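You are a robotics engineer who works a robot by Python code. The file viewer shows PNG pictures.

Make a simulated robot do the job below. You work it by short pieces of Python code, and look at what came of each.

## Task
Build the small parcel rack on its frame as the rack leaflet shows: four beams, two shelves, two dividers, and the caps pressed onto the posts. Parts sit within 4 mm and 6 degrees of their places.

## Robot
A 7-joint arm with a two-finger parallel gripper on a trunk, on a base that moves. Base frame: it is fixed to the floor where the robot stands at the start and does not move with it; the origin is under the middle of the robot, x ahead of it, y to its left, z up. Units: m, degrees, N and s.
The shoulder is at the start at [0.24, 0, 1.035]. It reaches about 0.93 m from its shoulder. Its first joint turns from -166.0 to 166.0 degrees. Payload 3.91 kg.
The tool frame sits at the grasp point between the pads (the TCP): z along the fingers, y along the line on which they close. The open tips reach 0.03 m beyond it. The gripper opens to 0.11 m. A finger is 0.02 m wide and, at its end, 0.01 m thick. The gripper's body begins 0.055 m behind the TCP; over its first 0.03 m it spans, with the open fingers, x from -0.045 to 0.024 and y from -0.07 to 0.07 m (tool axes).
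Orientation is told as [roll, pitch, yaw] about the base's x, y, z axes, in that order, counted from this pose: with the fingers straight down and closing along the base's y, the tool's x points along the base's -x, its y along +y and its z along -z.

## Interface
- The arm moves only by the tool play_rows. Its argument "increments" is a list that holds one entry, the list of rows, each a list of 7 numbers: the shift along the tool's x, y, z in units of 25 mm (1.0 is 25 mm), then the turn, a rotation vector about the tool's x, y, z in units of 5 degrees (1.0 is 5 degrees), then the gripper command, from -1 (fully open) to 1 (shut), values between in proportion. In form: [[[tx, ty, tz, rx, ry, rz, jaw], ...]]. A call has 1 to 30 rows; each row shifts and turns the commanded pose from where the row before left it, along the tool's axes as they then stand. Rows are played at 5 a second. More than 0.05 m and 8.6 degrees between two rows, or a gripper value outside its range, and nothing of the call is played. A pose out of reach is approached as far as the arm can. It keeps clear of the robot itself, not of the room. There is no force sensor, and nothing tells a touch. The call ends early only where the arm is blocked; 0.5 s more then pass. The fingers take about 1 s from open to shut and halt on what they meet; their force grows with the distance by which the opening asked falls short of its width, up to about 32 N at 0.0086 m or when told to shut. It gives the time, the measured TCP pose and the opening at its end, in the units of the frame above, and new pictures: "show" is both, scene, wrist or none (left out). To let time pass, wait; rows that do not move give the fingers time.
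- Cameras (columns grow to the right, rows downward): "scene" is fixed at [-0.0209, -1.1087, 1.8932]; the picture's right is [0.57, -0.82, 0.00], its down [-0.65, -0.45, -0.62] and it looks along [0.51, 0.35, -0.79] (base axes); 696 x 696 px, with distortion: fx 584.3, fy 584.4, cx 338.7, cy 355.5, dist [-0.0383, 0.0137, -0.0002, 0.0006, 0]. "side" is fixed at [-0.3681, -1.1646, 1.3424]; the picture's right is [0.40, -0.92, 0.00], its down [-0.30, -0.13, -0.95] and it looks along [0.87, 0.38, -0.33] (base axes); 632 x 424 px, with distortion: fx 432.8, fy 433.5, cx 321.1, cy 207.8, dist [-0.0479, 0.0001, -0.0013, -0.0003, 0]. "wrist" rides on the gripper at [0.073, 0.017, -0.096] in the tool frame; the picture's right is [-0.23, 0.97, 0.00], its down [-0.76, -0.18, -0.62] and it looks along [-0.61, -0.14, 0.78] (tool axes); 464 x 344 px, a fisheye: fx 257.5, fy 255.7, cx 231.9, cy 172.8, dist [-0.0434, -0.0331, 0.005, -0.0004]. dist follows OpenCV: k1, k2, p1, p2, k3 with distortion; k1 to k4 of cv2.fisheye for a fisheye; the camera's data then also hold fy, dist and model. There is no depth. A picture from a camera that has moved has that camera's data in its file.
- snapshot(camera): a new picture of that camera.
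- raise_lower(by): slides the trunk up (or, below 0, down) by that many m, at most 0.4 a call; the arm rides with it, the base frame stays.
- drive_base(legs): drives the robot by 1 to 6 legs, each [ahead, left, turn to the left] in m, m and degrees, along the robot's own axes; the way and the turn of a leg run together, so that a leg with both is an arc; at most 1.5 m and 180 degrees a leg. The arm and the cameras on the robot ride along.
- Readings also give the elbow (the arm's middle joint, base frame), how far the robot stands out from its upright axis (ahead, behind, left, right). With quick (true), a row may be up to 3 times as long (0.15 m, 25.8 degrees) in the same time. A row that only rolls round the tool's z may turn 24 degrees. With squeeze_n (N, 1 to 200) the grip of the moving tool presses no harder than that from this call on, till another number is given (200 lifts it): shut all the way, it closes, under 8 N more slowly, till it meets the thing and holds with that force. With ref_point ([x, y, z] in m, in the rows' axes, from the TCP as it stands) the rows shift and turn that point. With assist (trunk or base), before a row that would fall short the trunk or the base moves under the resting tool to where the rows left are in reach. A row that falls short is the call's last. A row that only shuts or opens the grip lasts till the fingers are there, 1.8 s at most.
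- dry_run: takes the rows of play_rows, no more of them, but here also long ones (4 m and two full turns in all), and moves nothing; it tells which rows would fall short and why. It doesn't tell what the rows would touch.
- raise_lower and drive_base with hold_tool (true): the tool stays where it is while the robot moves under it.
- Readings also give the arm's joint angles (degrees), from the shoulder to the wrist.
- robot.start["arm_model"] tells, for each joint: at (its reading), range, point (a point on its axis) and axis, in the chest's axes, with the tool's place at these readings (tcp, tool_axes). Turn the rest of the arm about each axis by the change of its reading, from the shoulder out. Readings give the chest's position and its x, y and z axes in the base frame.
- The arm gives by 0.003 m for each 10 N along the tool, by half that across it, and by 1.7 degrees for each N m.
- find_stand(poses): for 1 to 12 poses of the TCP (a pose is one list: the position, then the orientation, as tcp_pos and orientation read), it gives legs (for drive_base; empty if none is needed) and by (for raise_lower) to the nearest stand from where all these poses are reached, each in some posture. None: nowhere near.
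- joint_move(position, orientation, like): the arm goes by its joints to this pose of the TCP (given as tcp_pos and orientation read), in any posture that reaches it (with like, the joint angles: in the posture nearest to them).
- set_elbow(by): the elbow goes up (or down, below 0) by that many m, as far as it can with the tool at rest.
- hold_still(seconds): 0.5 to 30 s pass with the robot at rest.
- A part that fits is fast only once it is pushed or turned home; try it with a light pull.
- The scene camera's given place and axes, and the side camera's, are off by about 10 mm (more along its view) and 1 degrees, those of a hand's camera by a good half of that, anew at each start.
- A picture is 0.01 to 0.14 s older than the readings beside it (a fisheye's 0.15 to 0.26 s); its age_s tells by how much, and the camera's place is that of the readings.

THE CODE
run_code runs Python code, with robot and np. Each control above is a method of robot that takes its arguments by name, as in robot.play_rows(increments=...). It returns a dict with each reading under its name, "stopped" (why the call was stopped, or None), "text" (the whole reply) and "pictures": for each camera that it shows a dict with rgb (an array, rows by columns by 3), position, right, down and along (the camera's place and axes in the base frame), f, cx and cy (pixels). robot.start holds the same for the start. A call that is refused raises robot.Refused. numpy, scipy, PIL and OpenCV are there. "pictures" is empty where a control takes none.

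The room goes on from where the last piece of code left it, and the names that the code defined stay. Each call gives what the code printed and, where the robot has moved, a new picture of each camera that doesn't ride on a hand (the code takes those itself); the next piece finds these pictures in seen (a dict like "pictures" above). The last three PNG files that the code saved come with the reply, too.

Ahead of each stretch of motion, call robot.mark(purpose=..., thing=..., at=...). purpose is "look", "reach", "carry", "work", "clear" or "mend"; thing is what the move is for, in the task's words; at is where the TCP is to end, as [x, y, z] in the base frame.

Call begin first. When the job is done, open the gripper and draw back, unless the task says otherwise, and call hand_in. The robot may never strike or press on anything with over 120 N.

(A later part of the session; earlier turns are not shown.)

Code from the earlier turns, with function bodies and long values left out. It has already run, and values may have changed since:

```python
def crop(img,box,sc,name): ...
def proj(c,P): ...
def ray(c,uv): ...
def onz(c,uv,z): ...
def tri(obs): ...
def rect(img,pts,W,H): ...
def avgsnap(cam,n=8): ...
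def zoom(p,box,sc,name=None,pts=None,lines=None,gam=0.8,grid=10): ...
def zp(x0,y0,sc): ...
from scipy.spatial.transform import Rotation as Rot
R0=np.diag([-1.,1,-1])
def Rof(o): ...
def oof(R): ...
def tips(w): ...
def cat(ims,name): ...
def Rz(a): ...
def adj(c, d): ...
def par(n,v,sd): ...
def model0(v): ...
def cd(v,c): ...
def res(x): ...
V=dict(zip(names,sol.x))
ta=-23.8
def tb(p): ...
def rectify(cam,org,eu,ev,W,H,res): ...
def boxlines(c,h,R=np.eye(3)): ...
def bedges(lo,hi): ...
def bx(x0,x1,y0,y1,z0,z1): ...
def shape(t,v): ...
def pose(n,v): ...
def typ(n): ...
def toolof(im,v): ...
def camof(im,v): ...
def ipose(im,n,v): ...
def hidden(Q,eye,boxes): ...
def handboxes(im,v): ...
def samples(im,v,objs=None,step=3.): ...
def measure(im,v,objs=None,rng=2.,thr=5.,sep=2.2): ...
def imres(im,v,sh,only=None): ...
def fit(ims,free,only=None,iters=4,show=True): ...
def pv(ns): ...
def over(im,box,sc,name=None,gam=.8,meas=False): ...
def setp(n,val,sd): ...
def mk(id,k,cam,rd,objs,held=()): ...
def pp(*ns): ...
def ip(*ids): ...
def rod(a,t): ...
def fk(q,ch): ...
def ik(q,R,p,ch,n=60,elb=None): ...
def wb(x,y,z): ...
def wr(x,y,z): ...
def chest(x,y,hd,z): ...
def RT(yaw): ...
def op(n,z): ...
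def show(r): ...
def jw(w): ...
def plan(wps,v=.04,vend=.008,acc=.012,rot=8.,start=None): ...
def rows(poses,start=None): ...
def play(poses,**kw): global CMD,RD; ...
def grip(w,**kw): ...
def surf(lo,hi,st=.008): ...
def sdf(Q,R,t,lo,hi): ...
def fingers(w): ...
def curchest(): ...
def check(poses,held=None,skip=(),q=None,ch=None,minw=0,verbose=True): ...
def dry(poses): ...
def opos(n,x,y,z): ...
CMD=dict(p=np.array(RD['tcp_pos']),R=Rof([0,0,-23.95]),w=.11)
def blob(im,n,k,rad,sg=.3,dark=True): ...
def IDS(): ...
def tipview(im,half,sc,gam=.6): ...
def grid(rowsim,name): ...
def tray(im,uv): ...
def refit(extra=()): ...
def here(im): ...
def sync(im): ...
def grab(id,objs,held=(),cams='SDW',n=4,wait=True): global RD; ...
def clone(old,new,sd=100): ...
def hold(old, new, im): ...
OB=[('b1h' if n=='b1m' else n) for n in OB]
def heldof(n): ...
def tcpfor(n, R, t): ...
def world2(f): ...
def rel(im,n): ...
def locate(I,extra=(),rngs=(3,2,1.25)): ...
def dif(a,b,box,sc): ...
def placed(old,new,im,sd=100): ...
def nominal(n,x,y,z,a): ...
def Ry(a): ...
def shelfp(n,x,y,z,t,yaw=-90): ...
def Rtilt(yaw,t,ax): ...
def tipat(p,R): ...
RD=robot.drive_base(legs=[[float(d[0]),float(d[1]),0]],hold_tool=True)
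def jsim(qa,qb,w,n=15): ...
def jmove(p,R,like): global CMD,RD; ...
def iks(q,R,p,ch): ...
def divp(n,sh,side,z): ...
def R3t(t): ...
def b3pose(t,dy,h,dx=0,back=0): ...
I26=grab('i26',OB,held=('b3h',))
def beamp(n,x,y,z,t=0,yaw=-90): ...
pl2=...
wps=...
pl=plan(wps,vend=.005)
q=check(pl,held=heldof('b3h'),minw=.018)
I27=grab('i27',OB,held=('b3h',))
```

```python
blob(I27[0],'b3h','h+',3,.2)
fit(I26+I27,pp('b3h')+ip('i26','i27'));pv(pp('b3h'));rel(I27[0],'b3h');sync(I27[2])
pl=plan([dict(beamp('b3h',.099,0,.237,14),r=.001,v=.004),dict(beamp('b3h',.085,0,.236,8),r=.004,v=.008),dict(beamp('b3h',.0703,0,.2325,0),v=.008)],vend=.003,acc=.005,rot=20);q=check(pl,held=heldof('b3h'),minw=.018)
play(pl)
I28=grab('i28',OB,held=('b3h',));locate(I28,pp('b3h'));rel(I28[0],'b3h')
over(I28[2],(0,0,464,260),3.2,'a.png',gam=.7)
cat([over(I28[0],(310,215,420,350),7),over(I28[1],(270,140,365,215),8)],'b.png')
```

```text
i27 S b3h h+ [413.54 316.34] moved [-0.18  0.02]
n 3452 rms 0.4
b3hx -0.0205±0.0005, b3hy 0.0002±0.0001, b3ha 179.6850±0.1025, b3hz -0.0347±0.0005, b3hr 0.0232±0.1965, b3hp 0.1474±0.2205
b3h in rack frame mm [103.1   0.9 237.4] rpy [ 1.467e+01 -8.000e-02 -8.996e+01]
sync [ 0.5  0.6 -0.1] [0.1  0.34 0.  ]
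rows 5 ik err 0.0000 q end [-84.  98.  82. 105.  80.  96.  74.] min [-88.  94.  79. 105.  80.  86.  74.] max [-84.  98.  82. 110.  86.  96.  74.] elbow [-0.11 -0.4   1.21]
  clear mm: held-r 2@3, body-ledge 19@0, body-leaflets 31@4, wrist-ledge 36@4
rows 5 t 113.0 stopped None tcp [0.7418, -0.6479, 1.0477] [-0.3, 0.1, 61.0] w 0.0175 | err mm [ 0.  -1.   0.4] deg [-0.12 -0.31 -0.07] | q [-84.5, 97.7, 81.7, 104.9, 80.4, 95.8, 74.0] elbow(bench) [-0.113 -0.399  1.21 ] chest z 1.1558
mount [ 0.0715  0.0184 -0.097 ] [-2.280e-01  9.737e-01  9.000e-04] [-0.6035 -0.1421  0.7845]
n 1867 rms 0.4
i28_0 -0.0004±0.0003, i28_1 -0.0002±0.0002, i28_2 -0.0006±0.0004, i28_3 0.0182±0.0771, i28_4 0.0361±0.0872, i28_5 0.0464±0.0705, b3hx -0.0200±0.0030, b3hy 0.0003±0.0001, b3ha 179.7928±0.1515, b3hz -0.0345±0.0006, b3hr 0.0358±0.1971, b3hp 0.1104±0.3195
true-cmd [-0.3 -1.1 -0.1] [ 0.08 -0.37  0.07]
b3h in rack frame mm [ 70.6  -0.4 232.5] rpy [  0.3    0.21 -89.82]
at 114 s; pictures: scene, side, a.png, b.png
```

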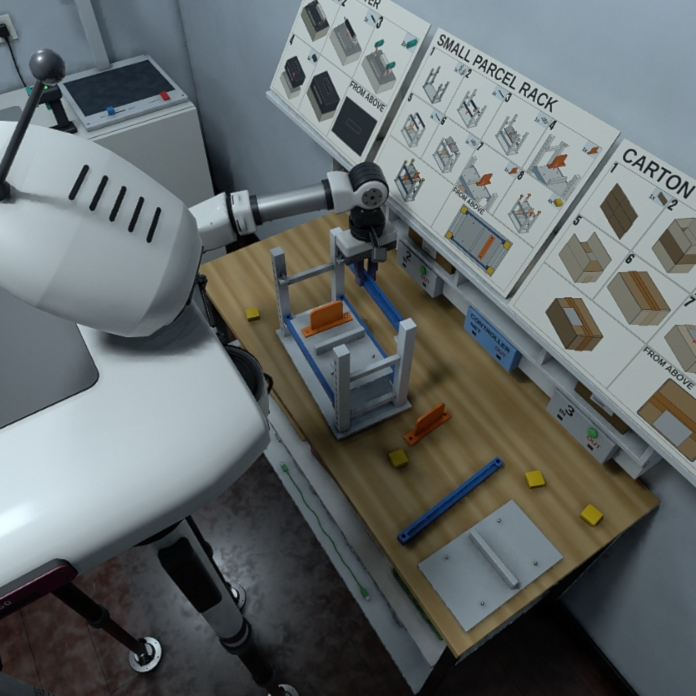

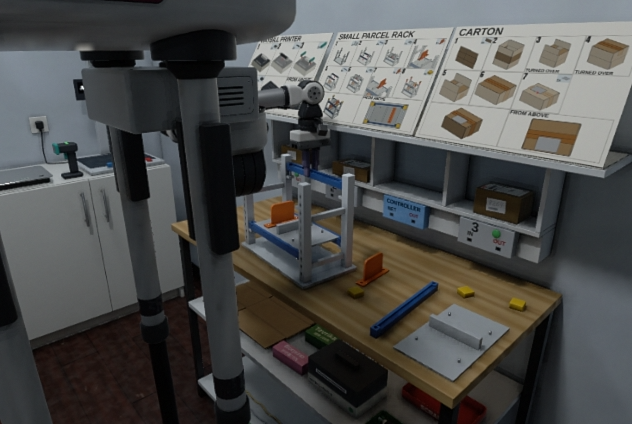

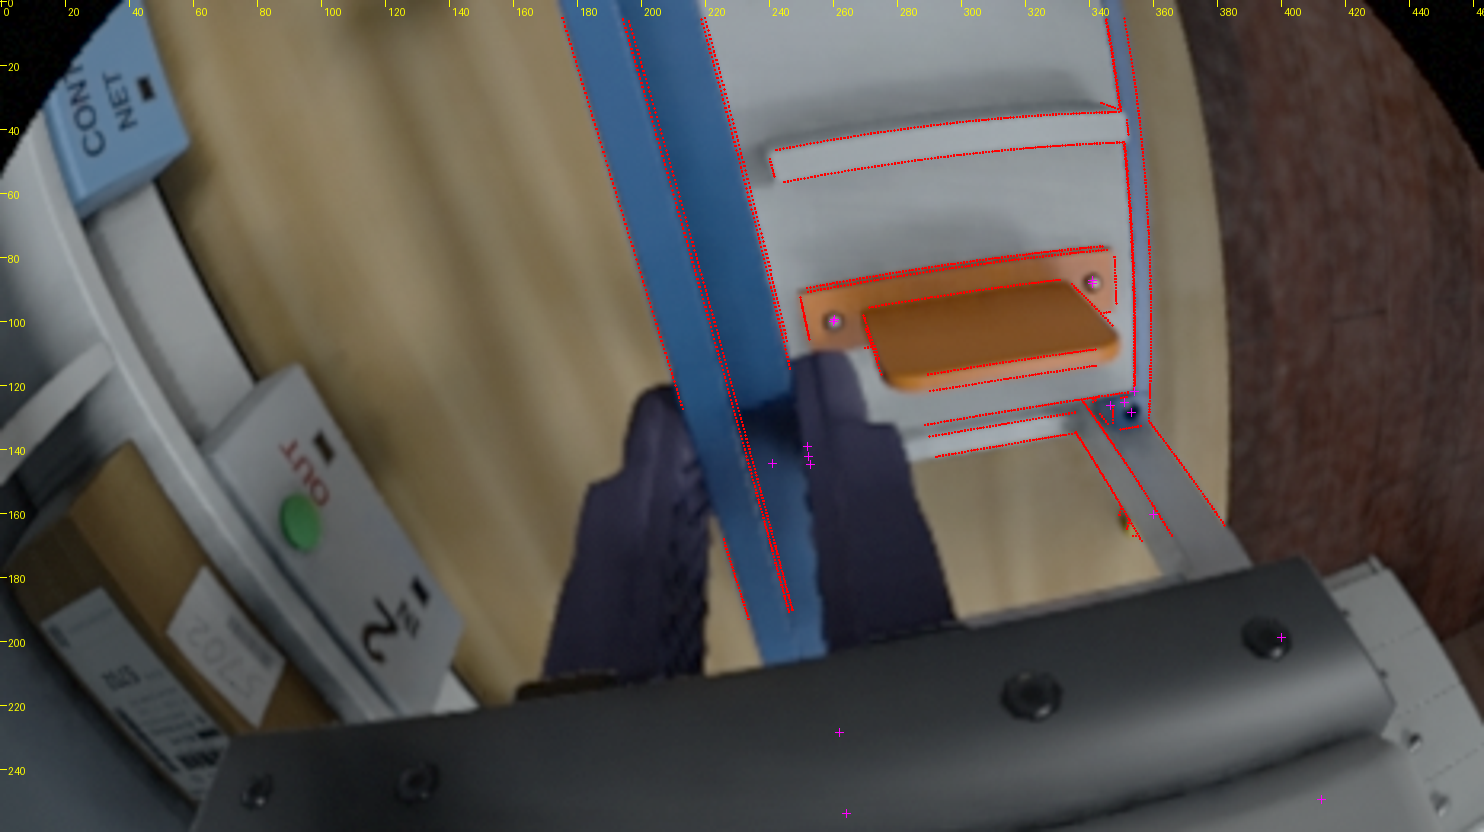

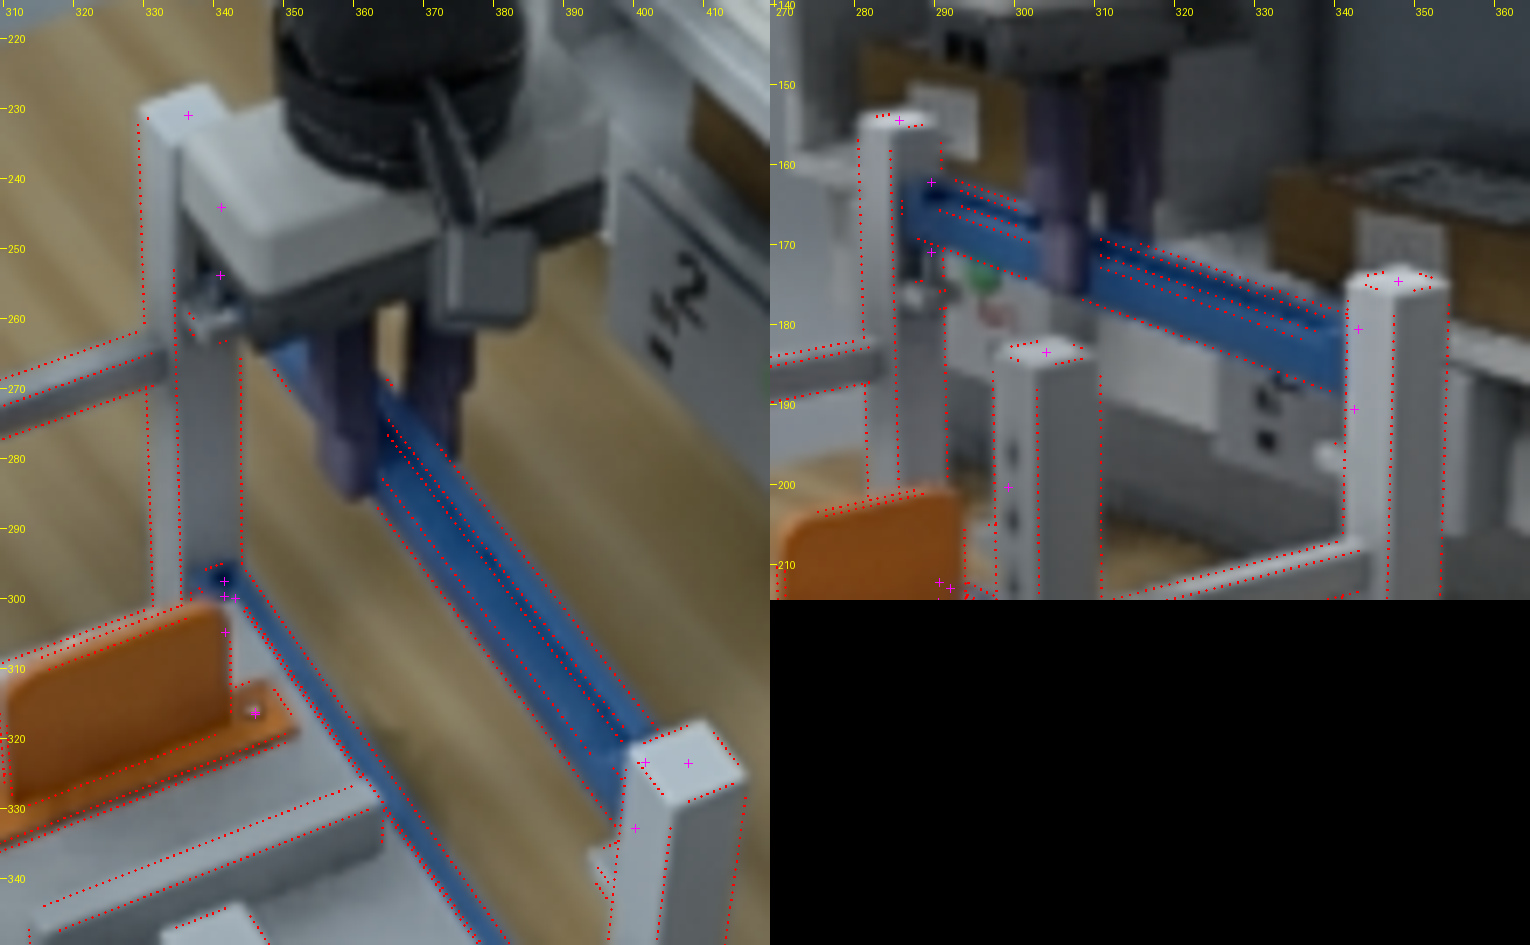

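```python
setp('b3hx',-.0205,.0005);sync(I28[2])
play([beamp('b3h',.0705,0,z) for z in(.231,.228,.2245,.2205,.2165,.213,.210)])
I29=grab('i29',OB,held=('b3h',));locate(I29,pp('b3h'));rel(I29[0],'b3h')
cat([over(I29[0],(310,215,420,350),7),over(I29[1],(270,140,365,215),8)],'b.png')
```

```text
sync [-0.3 -1.1 -0.1] [ 0.08 -0.37  0.07]
rows 7 t 115.2 stopped None tcp [0.7425, -0.6482, 1.0278] [-0.1, 0.2, 61.0] w 0.0175 | err mm [ 0.5 -1.1  3.1] deg [-0.14 -0.08  0.04] | q [-84.6, 96.3, 83.4, 105.4, 82.0, 94.5, 74.0] elbow(bench) [-0.113 -0.394  1.199] chest z 1.1561
mount [ 0.0721  0.0177 -0.0972] [-2.269e-01  9.739e-01 -1.000e-04] [-0.6053 -0.141   0.7833]
n 1885 rms 0.39
i29_0 -0.0009±0.0002, i29_1 0.0008±0.0002, i29_2 0.0005±0.0003, i29_3 0.1535±0.0739, i29_4 -0.0206±0.0883, i29_5 0.0675±0.0658, b3hx -0.0205±0.0005, b3hy 0.0003±0.0001, b3ha 179.8906±0.1436, b3hz -0.0348±0.0005, b3hr 0.0116±0.1969, b3hp 0.0350±0.3050
true-cmd [-0.5 -0.3  3.6] [ 0.01 -0.1   0.1 ]
b3h in rack frame mm [ 70.3  -0.4 213.3] rpy [ 6.00e-02 -2.00e-02 -8.98e+01]
at 116 s; pictures: scene, side, b.png
```

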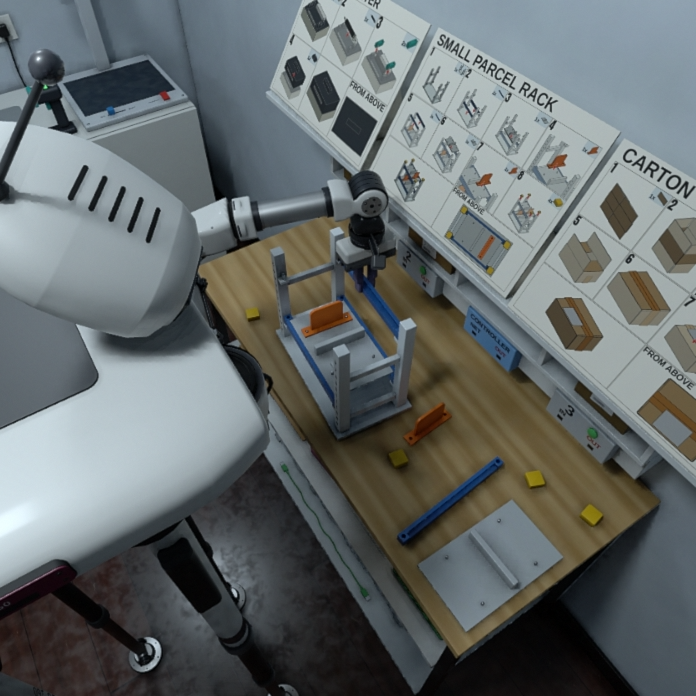

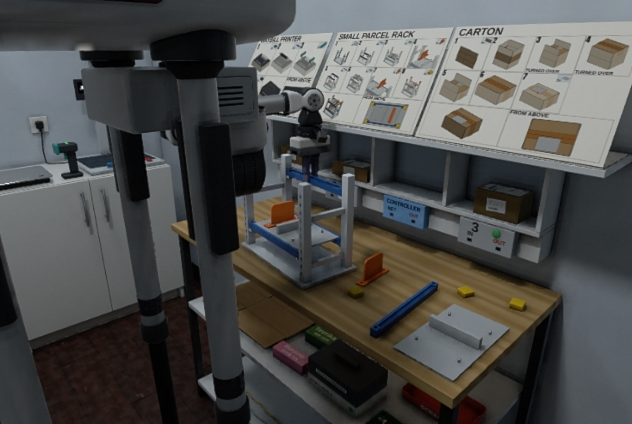

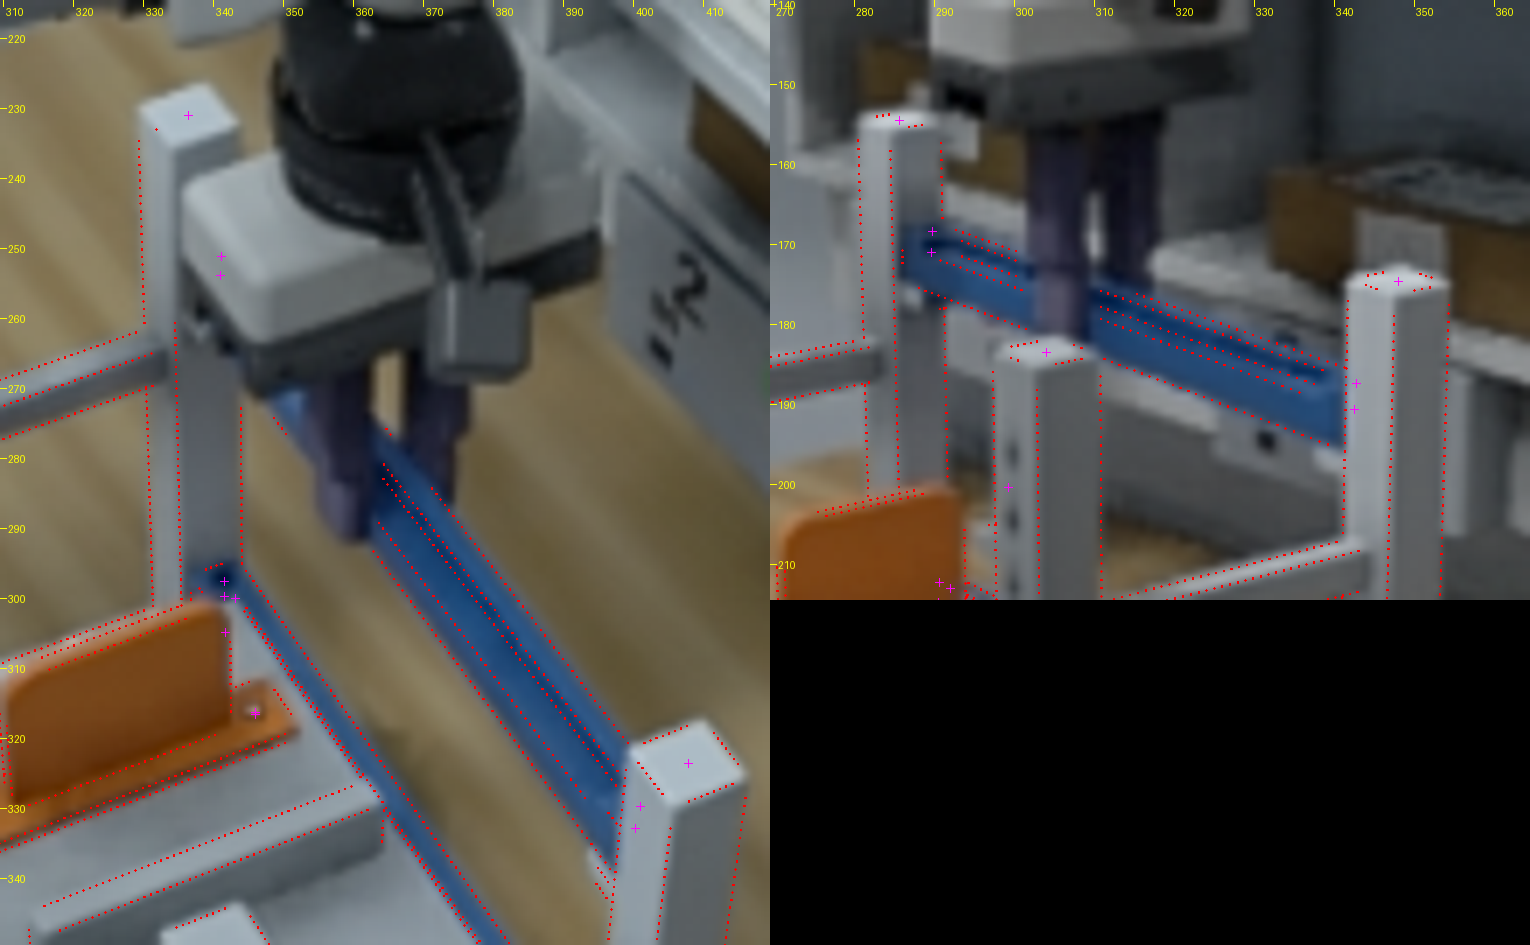

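```python
placed('b3h','b3p',I29[2])
Rh,ph=toolof(I29[2],V)
c1=dict(p=CMD['p']+[0,0,.0035],R=CMD['R'],w=.038);out=[c1,c1]
plA=out+plan([dict(p=ph+[0,0,.03],r=.01,v=.02),dict(p=wr(.045,.0,.305),v=.025)],start=c1,vend=.015);q=check(plA)
R4=RT(V['b4a']);g4=opos('b4',0,0,.0335)
plB=plan([dict(p=wb(.16,-.62,1.12),r=.05),dict(p=wb(.168,-.90,1.10),r=.12,R=R4),dict(p=g4+[0,0,.07],r=.03),dict(p=g4,v=.025)],start=plA[-1],vend=.005);q=check(plB,q=q);dry(plA+plB)
```

```text
rows 6 ik err 0.0000 q end [-87. 100.  77. 110.  76.  98.  71.] min [-87.  96.  77. 105.  76.  95.  71.] max [-84. 100.  84. 110.  82.  98.  74.] elbow [-0.13 -0.4   1.23]
  clear mm: fingers-b3p 10@0, body-ledge 20@0, body-leaflets 31@2, wrist-ledge 36@0
rows 22 ik err 0.0000 q end [-36.  85. 110. 122. 105.  76.  86.] min [-88.  85.  69. 112.  65.  76.  57.] max [-36. 105. 110. 128. 105.  99.  88.] elbow [ 0.12 -0.56  1.11]
  clear mm: fingers-bench 3@21, fingers-b4 10@20, forearm-r 16@21, upper-r 27@21, fingers-sR 34@21, fingers-r 35@4
dry: every row is in reach
at 116 s; pictures: scene, side
```

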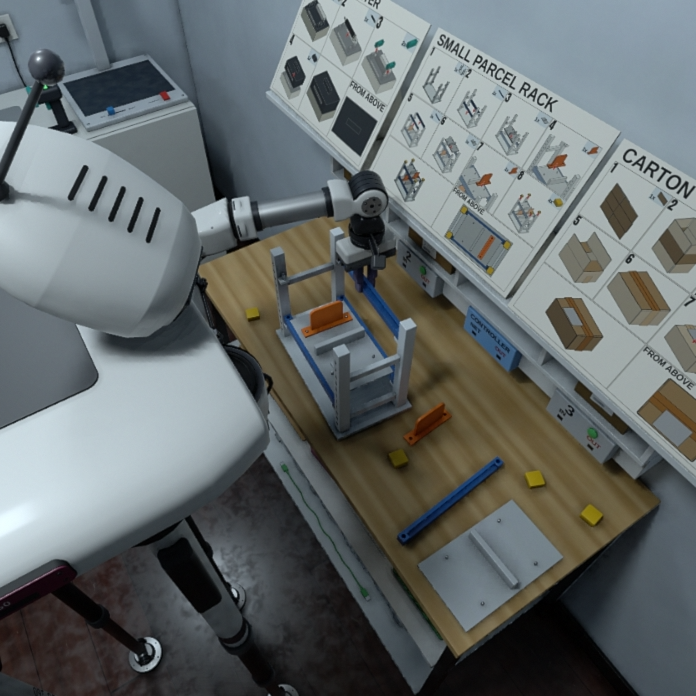

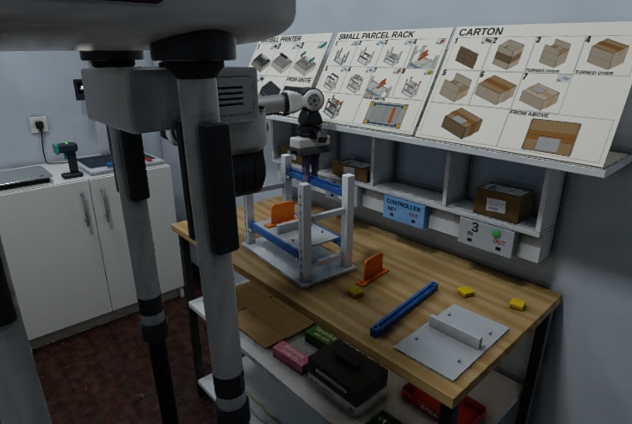

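```python
plA=out+plan([dict(p=ph+[0,0,.03],r=.01,v=.02),dict(p=wr(.035,0,.325),v=.03)],start=c1,vend=.015);q=check(plA)
ab=opos('b4',0,0,.31)
qb,e,pt=ik([-30,115,80,120,60,80,80],R4,ab,curchest(),elb=1.335);print(qb.round(),e)
js=jsim(q,qb,.038);check(js,q=q);print([round(c['p'][2],3) for c in js[::2]])
pl=plan([dict(p=g4+[0,0,.07],r=.03),dict(p=g4,v=.025)],start=js[-1],vend=.005);check(pl,q=qb)
assert min(c['p'][2] for c in js[:10])>1.098
robot.mark(purpose='clear',thing='upper rear beam',at=plA[-1]['p'].round(4).tolist());play(plA)
robot.mark(purpose='reach',thing='last beam',at=g4.round(4).tolist());jmove(ab,R4,qb)
pl=plan([dict(p=g4+[0,0,.07],r=.03),dict(p=g4,v=.025)],vend=.005);play(pl)
I30=grab('i30',OB);locate(I30,pp('b3p'));rel(I30[0],'b3p');print((toolof(I30[2],V)[1]-g4).round(4))
over(I30[2],(0,0,464,260),3.2,'a.png',gam=.7)
over(I30[0],(380,400,540,570),6,'b.png')
```

```text
rows 7 ik err 0.0000 q end [-89. 102.  75. 110.  74. 100.  71.] min [-89.  96.  75. 105.  74.  95.  71.] max [-84. 102.  84. 110.  82. 100.  74.] elbow [-0.14 -0.4   1.24]
  clear mm: fingers-b3p 10@0, body-ledge 20@0, body-leaflets 32@2, wrist-ledge 36@0
[-43. 119.  82. 122.  61.  81.  95.] 1.5261036283542107e-06
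rows 15 ik err 0.0000 q end [-39. 104.  75. 122.  70.  95.  89.] min [-89. 102.  74. 110.  70.  95.  71.] max [-39. 104.  75. 122.  74. 100.  89.] elbow [ 0.11 -0.55  1.25]
  clear mm: body-ledge 8@6, body-leaflets 17@6, fingers-r 20@6
[np.float64(1.105), np.float64(1.106), np.float64(1.105), np.float64(1.104), np.float64(1.102), np.float64(1.098), np.float64(1.095), np.float64(1.09)]
rows 10 ik err 0.0000 q end [-32.  95. 116. 122. 100.  66.  84.] min [-41.  95.  82. 122.  66.  66.  84.] max [-32. 113. 116. 127. 100.  84.  92.] elbow [ 0.14 -0.58  1.17]
  clear mm: fingers-bench 3@9, fingers-b4 10@8, fingers-sR 34@9
rows 7 t 117.6 stopped None tcp [0.7031, -0.6465, 1.1058] [0.1, 0.6, 61.0] w 0.0382 | err mm [2.3 1.1 0.6] deg [-0.4   0.29  0.04] | q [-89.1, 103.1, 75.6, 109.3, 72.1, 98.8, 72.2] elbow(bench) [-0.142 -0.404  1.242] chest z 1.1548
None 119.9 err [-0.2  0.9  0.1] [-0.06  0.13 -0.08] [-42.2, 117.4, 81.3, 122.1, 62.2, 82.5, 94.8] [ 0.075 -0.561  1.325] [0.1691, -0.6731, 1.1559]
rows 10 t 122.3 stopped None tcp [0.5201, -1.0028, 0.8128] [-0.2, 0.1, -18.4] w 0.0382 | err mm [ 2.4 -2.  -0.9] deg [-0.16  0.16 -0.08] | q [-33.6, 92.2, 113.9, 122.1, 101.2, 68.6, 84.7] elbow(bench) [ 0.137 -0.576  1.157] chest z 1.1555
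mount [ 0.0749  0.0185 -0.0973] [-0.2256  0.9742 -0.0016] [-0.6058 -0.1391  0.7833]
n 1477 rms 0.4
i30_0 -0.0019±0.0001, i30_1 0.0023±0.0001, i30_2 -0.0004±0.0001, i30_3 0.1250±0.0534, i30_4 -0.0200±0.0910, i30_5 0.0260±0.0348, b3px 0.7313±0.0028, b3py -0.6652±0.0029, b3pa -118.9602±0.9088, b3pz 0.9935±0.0014, b3pr 0.0822±0.9983, b3pp -0.2326±0.5230
true-cmd [ 0.3  0.2 -1.1] [-0.03  0.14 -0.05]
b3p in rack frame mm [ 70.2  -0.4 213.3] rpy [ 8.000e-02 -2.300e-01 -8.972e+01]
[ 0.0003  0.0002 -0.0011]
at 123 s; pictures: scene, side, a.png, b.png
```

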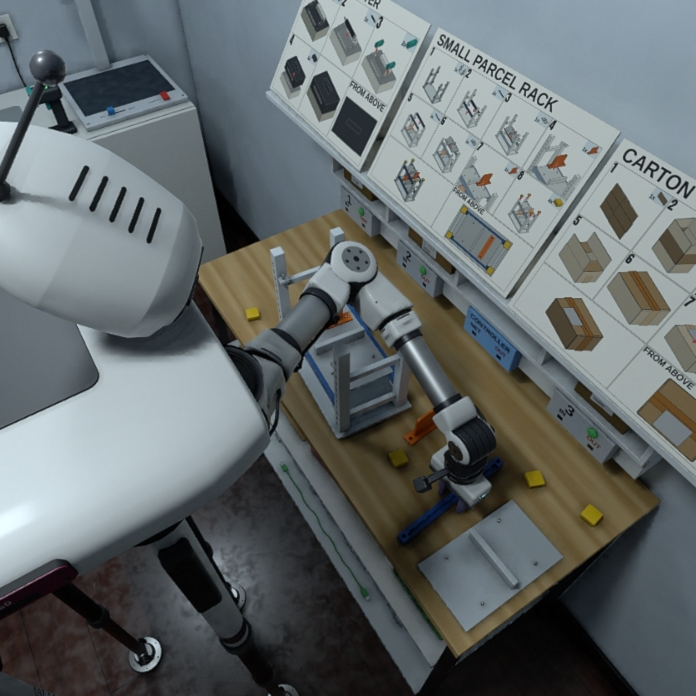

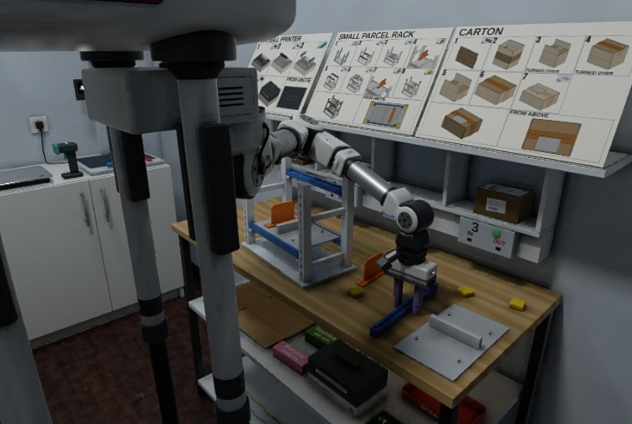

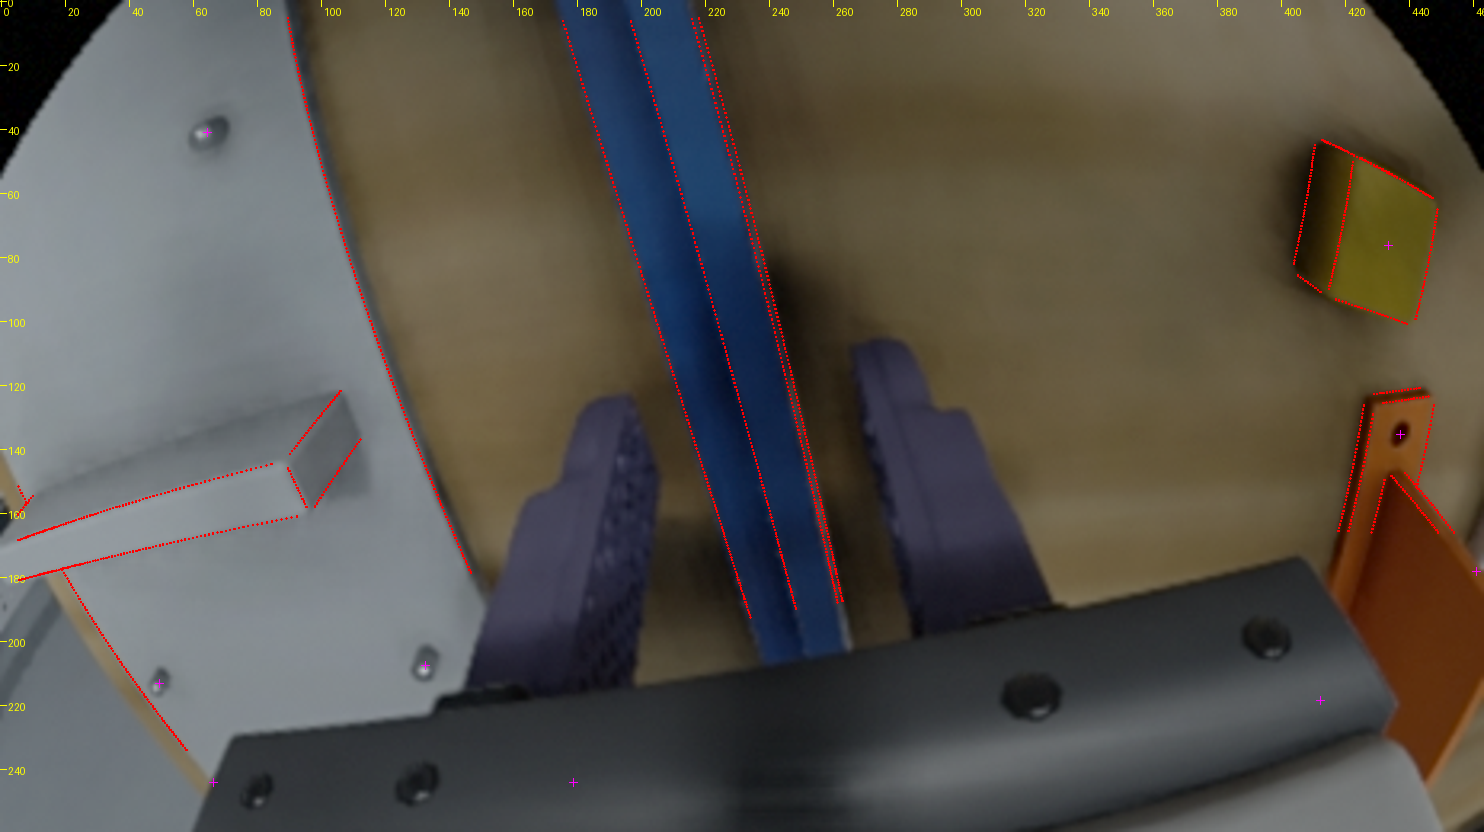

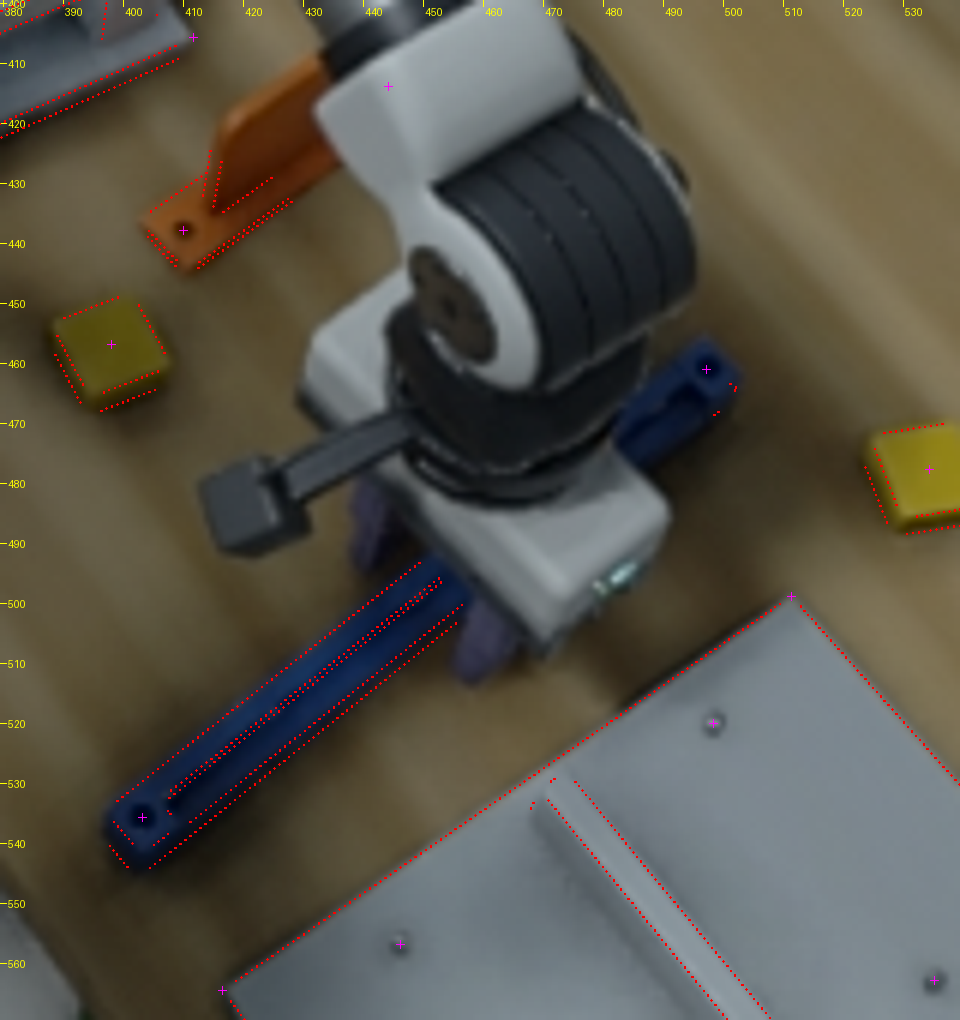

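```python
import inspect
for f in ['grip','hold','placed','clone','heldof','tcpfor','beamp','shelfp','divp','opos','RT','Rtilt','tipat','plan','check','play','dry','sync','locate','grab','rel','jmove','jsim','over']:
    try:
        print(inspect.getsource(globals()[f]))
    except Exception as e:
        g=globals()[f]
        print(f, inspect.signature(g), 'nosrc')
print(OB)
print(CMD)
```

```text
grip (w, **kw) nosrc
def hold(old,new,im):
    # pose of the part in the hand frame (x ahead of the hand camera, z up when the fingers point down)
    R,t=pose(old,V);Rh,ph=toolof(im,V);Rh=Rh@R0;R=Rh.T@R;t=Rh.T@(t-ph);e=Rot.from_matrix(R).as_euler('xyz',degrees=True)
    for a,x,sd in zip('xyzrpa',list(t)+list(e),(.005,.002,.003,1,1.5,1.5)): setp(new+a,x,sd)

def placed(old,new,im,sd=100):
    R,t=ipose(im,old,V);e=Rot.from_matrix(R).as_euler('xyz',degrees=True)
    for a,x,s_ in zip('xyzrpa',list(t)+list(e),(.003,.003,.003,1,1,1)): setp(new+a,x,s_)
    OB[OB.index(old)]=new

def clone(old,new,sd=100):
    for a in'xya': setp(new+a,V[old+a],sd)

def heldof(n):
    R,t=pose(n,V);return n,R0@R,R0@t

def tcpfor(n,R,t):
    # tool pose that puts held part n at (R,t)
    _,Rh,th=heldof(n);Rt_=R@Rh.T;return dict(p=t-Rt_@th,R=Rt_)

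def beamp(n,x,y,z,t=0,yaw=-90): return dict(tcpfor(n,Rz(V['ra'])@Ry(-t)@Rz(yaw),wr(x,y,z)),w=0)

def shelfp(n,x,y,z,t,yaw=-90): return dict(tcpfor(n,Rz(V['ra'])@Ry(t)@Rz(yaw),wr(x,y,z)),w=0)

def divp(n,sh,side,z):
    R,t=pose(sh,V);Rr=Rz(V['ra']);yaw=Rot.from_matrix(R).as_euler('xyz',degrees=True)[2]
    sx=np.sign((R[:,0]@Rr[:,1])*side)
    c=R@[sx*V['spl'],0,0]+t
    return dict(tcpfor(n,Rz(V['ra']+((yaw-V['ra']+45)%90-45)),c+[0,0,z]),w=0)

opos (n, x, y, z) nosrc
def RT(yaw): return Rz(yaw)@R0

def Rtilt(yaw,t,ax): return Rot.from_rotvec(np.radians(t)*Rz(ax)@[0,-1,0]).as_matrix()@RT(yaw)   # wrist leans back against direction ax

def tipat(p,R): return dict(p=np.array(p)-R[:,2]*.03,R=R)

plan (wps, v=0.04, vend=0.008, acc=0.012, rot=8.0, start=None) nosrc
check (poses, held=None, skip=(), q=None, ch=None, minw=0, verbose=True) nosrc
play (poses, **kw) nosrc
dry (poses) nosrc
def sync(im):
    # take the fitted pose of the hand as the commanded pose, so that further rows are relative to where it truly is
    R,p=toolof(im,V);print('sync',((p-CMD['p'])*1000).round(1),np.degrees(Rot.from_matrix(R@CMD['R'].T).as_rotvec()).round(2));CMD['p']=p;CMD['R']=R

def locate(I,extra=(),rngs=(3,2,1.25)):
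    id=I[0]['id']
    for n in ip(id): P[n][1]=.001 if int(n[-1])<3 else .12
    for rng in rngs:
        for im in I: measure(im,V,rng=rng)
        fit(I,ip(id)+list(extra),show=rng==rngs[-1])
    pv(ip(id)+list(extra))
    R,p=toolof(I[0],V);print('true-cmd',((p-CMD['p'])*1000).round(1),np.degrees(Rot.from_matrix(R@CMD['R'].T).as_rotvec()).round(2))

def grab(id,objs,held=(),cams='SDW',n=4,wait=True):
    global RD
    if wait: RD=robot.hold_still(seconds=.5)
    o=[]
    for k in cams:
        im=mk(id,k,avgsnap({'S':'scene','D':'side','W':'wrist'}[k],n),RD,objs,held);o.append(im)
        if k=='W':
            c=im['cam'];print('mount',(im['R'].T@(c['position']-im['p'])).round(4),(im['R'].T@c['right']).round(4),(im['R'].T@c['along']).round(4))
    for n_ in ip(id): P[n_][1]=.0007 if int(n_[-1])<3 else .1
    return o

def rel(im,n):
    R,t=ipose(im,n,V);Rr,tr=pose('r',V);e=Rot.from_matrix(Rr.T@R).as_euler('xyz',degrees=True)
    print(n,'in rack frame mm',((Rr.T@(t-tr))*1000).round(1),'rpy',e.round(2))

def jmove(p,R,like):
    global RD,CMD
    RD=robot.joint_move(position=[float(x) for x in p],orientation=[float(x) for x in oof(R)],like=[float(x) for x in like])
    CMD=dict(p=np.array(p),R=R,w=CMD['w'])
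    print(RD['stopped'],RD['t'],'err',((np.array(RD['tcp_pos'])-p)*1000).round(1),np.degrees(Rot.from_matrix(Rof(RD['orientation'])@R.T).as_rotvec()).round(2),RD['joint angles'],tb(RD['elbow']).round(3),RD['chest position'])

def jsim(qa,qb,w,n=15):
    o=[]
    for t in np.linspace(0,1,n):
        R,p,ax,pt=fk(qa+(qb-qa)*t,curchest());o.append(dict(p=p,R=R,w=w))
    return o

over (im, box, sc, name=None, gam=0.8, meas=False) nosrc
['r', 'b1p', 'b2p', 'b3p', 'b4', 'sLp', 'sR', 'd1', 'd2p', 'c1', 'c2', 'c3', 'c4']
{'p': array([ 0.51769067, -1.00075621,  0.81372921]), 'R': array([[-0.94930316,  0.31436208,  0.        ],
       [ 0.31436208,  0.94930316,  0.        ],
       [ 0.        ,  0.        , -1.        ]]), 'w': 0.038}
at 123 s; pictures: none, as the robot has not moved
```

```python
import dis
pp(['r','b1p','b2p','b3p','b4','sLp','sR','d1','d2p','c1','c2','c3','c4'])
print([k for k in V if not k[0] in 'i'])
print({k:round(V[k],4) for k in V if k.startswith('b3h') or k.startswith('b1h') or k.startswith('b2h')})
print(RD.keys())
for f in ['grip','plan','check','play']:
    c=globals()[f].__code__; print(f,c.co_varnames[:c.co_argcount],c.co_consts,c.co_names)
print(opos('b4',0,0,0), CMD['p'])
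```

```text
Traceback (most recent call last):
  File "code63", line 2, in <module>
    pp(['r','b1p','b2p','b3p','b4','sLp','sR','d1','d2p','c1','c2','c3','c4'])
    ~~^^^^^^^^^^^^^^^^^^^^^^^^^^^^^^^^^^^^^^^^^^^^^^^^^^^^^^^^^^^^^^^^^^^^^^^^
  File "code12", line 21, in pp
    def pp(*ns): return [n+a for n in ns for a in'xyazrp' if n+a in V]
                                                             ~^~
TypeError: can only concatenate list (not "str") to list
at 123 s; pictures: none, as the robot has not moved
```

```python
pv(pp('r','b1p','b2p','b3p','b4','sLp','sR','d1','d2p','c1','c2','c3','c4'))
print({k:round(V[k],4) for k in V if not k[0] in 'i'})
print(RD.keys())
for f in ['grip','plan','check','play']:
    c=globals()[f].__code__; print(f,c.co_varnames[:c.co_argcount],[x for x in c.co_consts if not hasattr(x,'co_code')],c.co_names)
print(opos('b4',0,0,0), CMD['p'])
```

```text
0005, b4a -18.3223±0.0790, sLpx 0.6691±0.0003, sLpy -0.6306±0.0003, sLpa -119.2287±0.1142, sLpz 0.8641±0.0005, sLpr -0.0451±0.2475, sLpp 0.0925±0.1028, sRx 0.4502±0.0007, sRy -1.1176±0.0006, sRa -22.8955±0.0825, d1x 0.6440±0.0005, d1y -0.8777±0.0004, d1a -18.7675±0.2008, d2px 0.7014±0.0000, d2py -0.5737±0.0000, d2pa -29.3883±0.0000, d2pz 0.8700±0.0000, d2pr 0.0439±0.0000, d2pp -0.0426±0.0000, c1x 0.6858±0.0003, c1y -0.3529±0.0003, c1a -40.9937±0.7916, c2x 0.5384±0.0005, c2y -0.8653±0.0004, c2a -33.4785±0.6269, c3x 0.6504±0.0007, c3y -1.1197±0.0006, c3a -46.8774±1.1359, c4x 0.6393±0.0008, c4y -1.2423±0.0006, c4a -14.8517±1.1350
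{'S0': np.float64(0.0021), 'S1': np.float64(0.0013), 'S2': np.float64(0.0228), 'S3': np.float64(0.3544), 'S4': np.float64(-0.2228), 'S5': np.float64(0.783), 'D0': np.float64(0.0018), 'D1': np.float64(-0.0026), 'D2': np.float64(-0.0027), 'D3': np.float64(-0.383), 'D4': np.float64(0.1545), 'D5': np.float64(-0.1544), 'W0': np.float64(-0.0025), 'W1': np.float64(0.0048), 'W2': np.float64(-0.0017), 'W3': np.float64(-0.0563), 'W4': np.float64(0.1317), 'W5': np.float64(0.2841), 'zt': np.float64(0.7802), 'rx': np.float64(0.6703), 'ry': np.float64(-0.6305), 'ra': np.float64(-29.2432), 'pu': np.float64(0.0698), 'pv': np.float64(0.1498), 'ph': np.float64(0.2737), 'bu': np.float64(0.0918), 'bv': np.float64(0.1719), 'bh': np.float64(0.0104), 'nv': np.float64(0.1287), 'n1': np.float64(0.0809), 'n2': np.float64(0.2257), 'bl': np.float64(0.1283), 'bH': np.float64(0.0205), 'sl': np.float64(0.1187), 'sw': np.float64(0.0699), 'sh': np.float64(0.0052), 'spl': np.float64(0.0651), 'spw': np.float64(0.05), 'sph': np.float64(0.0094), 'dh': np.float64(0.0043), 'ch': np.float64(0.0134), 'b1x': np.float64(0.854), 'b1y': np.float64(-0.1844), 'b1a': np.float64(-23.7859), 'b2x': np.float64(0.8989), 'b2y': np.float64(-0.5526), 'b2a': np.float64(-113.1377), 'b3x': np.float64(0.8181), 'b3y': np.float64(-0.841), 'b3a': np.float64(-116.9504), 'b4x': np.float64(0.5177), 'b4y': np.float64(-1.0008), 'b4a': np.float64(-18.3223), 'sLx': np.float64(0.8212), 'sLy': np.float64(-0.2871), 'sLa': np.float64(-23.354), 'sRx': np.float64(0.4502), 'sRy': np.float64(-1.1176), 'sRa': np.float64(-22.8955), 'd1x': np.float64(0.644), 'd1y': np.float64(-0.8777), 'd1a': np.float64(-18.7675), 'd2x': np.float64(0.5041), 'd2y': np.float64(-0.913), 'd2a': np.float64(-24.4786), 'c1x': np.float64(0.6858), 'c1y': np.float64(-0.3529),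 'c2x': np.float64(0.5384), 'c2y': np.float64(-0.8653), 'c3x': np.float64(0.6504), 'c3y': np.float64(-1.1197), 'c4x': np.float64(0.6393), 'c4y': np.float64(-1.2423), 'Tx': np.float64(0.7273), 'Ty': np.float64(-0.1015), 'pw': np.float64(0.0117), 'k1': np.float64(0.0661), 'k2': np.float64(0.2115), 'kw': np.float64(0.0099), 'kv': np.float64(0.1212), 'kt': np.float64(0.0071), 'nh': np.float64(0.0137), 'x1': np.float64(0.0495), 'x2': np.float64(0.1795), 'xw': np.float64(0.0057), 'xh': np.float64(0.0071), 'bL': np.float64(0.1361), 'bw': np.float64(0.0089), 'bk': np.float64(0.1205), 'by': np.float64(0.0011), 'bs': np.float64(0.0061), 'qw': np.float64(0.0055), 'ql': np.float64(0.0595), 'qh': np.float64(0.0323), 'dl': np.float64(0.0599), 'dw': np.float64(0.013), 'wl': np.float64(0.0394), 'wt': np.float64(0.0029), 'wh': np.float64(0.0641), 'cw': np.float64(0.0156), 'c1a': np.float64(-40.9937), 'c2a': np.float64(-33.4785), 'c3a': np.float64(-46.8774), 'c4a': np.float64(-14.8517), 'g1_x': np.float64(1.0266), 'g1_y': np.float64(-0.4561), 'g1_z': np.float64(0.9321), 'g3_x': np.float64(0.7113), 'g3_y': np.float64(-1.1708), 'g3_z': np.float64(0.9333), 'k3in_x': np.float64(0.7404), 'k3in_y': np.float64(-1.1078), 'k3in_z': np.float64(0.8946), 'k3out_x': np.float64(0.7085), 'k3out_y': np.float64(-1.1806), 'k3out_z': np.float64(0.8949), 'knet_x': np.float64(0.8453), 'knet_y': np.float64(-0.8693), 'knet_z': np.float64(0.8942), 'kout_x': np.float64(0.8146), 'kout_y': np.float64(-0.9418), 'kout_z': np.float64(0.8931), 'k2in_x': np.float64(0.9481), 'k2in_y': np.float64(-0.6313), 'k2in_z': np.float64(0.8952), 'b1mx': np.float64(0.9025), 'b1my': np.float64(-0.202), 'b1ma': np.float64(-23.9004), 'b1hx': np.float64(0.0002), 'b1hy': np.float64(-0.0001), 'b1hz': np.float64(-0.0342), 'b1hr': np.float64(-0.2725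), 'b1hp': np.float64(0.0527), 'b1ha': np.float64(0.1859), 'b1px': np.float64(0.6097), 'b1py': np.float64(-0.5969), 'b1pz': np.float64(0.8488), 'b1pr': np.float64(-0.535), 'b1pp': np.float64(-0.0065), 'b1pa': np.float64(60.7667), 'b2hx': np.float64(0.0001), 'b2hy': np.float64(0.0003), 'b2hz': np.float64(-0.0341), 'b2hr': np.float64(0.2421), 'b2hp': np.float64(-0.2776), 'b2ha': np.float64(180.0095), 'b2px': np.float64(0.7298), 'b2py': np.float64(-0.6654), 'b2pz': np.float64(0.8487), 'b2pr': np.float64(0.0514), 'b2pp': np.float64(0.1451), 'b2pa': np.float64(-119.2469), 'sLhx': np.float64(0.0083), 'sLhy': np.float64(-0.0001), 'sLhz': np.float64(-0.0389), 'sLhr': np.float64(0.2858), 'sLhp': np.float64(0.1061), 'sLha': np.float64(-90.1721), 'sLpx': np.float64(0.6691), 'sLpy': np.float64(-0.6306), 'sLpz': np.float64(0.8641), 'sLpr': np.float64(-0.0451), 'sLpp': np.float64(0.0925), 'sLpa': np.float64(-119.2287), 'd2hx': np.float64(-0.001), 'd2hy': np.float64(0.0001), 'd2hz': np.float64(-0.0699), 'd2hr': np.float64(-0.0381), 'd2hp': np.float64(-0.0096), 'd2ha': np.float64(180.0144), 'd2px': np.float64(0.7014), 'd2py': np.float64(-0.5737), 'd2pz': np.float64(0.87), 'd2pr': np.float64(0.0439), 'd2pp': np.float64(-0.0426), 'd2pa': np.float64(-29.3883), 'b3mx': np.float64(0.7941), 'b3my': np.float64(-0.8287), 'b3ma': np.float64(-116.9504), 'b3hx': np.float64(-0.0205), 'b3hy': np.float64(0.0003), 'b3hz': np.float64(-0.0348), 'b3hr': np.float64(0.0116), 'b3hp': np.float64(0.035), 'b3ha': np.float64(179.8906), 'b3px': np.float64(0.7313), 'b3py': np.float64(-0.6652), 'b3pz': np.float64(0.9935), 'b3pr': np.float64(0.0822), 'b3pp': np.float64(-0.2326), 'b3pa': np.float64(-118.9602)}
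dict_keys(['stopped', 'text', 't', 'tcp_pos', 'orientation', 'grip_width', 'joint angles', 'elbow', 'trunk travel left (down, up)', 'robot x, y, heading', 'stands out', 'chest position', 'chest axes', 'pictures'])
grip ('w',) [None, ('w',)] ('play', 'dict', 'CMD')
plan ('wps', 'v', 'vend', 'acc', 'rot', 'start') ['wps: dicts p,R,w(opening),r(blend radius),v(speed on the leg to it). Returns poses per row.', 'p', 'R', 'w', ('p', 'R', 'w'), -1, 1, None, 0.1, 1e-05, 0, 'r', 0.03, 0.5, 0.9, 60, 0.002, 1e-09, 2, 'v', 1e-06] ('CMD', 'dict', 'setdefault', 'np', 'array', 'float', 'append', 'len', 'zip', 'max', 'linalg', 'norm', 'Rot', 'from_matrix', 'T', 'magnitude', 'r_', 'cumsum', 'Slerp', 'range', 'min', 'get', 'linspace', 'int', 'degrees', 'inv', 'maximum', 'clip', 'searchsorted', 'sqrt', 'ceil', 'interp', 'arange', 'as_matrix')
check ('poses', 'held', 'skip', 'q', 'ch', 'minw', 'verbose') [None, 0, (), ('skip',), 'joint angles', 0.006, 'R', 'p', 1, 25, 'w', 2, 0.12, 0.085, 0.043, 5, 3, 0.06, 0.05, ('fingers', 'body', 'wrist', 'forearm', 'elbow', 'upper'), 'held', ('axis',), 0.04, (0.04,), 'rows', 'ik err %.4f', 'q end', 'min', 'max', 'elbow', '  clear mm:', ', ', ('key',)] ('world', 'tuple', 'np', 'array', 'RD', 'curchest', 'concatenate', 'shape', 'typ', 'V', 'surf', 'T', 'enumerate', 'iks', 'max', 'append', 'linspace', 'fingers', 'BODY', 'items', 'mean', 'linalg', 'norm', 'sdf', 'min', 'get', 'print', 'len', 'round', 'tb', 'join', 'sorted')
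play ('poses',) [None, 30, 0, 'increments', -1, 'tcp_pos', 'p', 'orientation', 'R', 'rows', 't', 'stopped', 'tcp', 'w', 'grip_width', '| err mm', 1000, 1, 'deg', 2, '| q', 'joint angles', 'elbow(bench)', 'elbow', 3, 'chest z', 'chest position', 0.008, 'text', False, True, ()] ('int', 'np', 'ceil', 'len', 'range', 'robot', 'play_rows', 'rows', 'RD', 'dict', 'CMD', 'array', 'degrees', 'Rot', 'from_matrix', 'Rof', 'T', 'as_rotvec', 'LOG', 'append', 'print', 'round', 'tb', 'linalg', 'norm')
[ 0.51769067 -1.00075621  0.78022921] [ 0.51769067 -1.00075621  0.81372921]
at 123 s; pictures: none, as the robot has not moved
```

```python
robot.mark(purpose='reach',thing='upper front beam',at=[float(x) for x in CMD['p']])
grip(0)
hold('b4','b4h',I30[2]); OB[OB.index('b4')]='b4h'
pv(pp('b4h'))
print(RD['grip_width'])
for x in (-.04,-.1,-.0703):
    b=beamp('b4h',x,0,.236,0,90);print(x,b['p'].round(4),Rot.from_matrix(b['R']@R0.T).as_euler('xyz',degrees=True).round(1))
print(pose('b1p',V)[0].round(2), V['b1pa'])
```

```text
rows 1 t 123.8 stopped None tcp [0.5199, -1.0027, 0.8131] [-0.2, 0.1, -18.4] w 0.0172 | err mm [ 2.2 -1.9 -0.6] deg [-0.16  0.16 -0.08] | q [-33.6, 92.2, 113.8, 122.2, 101.2, 68.7, 84.7] elbow(bench) [ 0.137 -0.576  1.157] chest z 1.1555
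b4hx -0.0002±0.0000, b4hy -0.0003±0.0000, b4ha 0.0513±0.0000, b4hz -0.0324±0.0000, b4hr 0.0750±0.0000, b4hp -0.1205±0.0000
0.0172
-0.04 [ 0.6352 -0.6106  1.0486] [-0.1  0.1 60.7]
-0.1 [ 0.5829 -0.5813  1.0486] [-0.1  0.1 60.7]
-0.0703 [ 0.6088 -0.5958  1.0486] [-0.1  0.1 60.7]
[[ 0.49 -0.87 -0.01]
 [ 0.87  0.49  0.  ]
 [ 0.   -0.01  1.  ]] 60.766679533746085
at 124 s; pictures: scene, side
```

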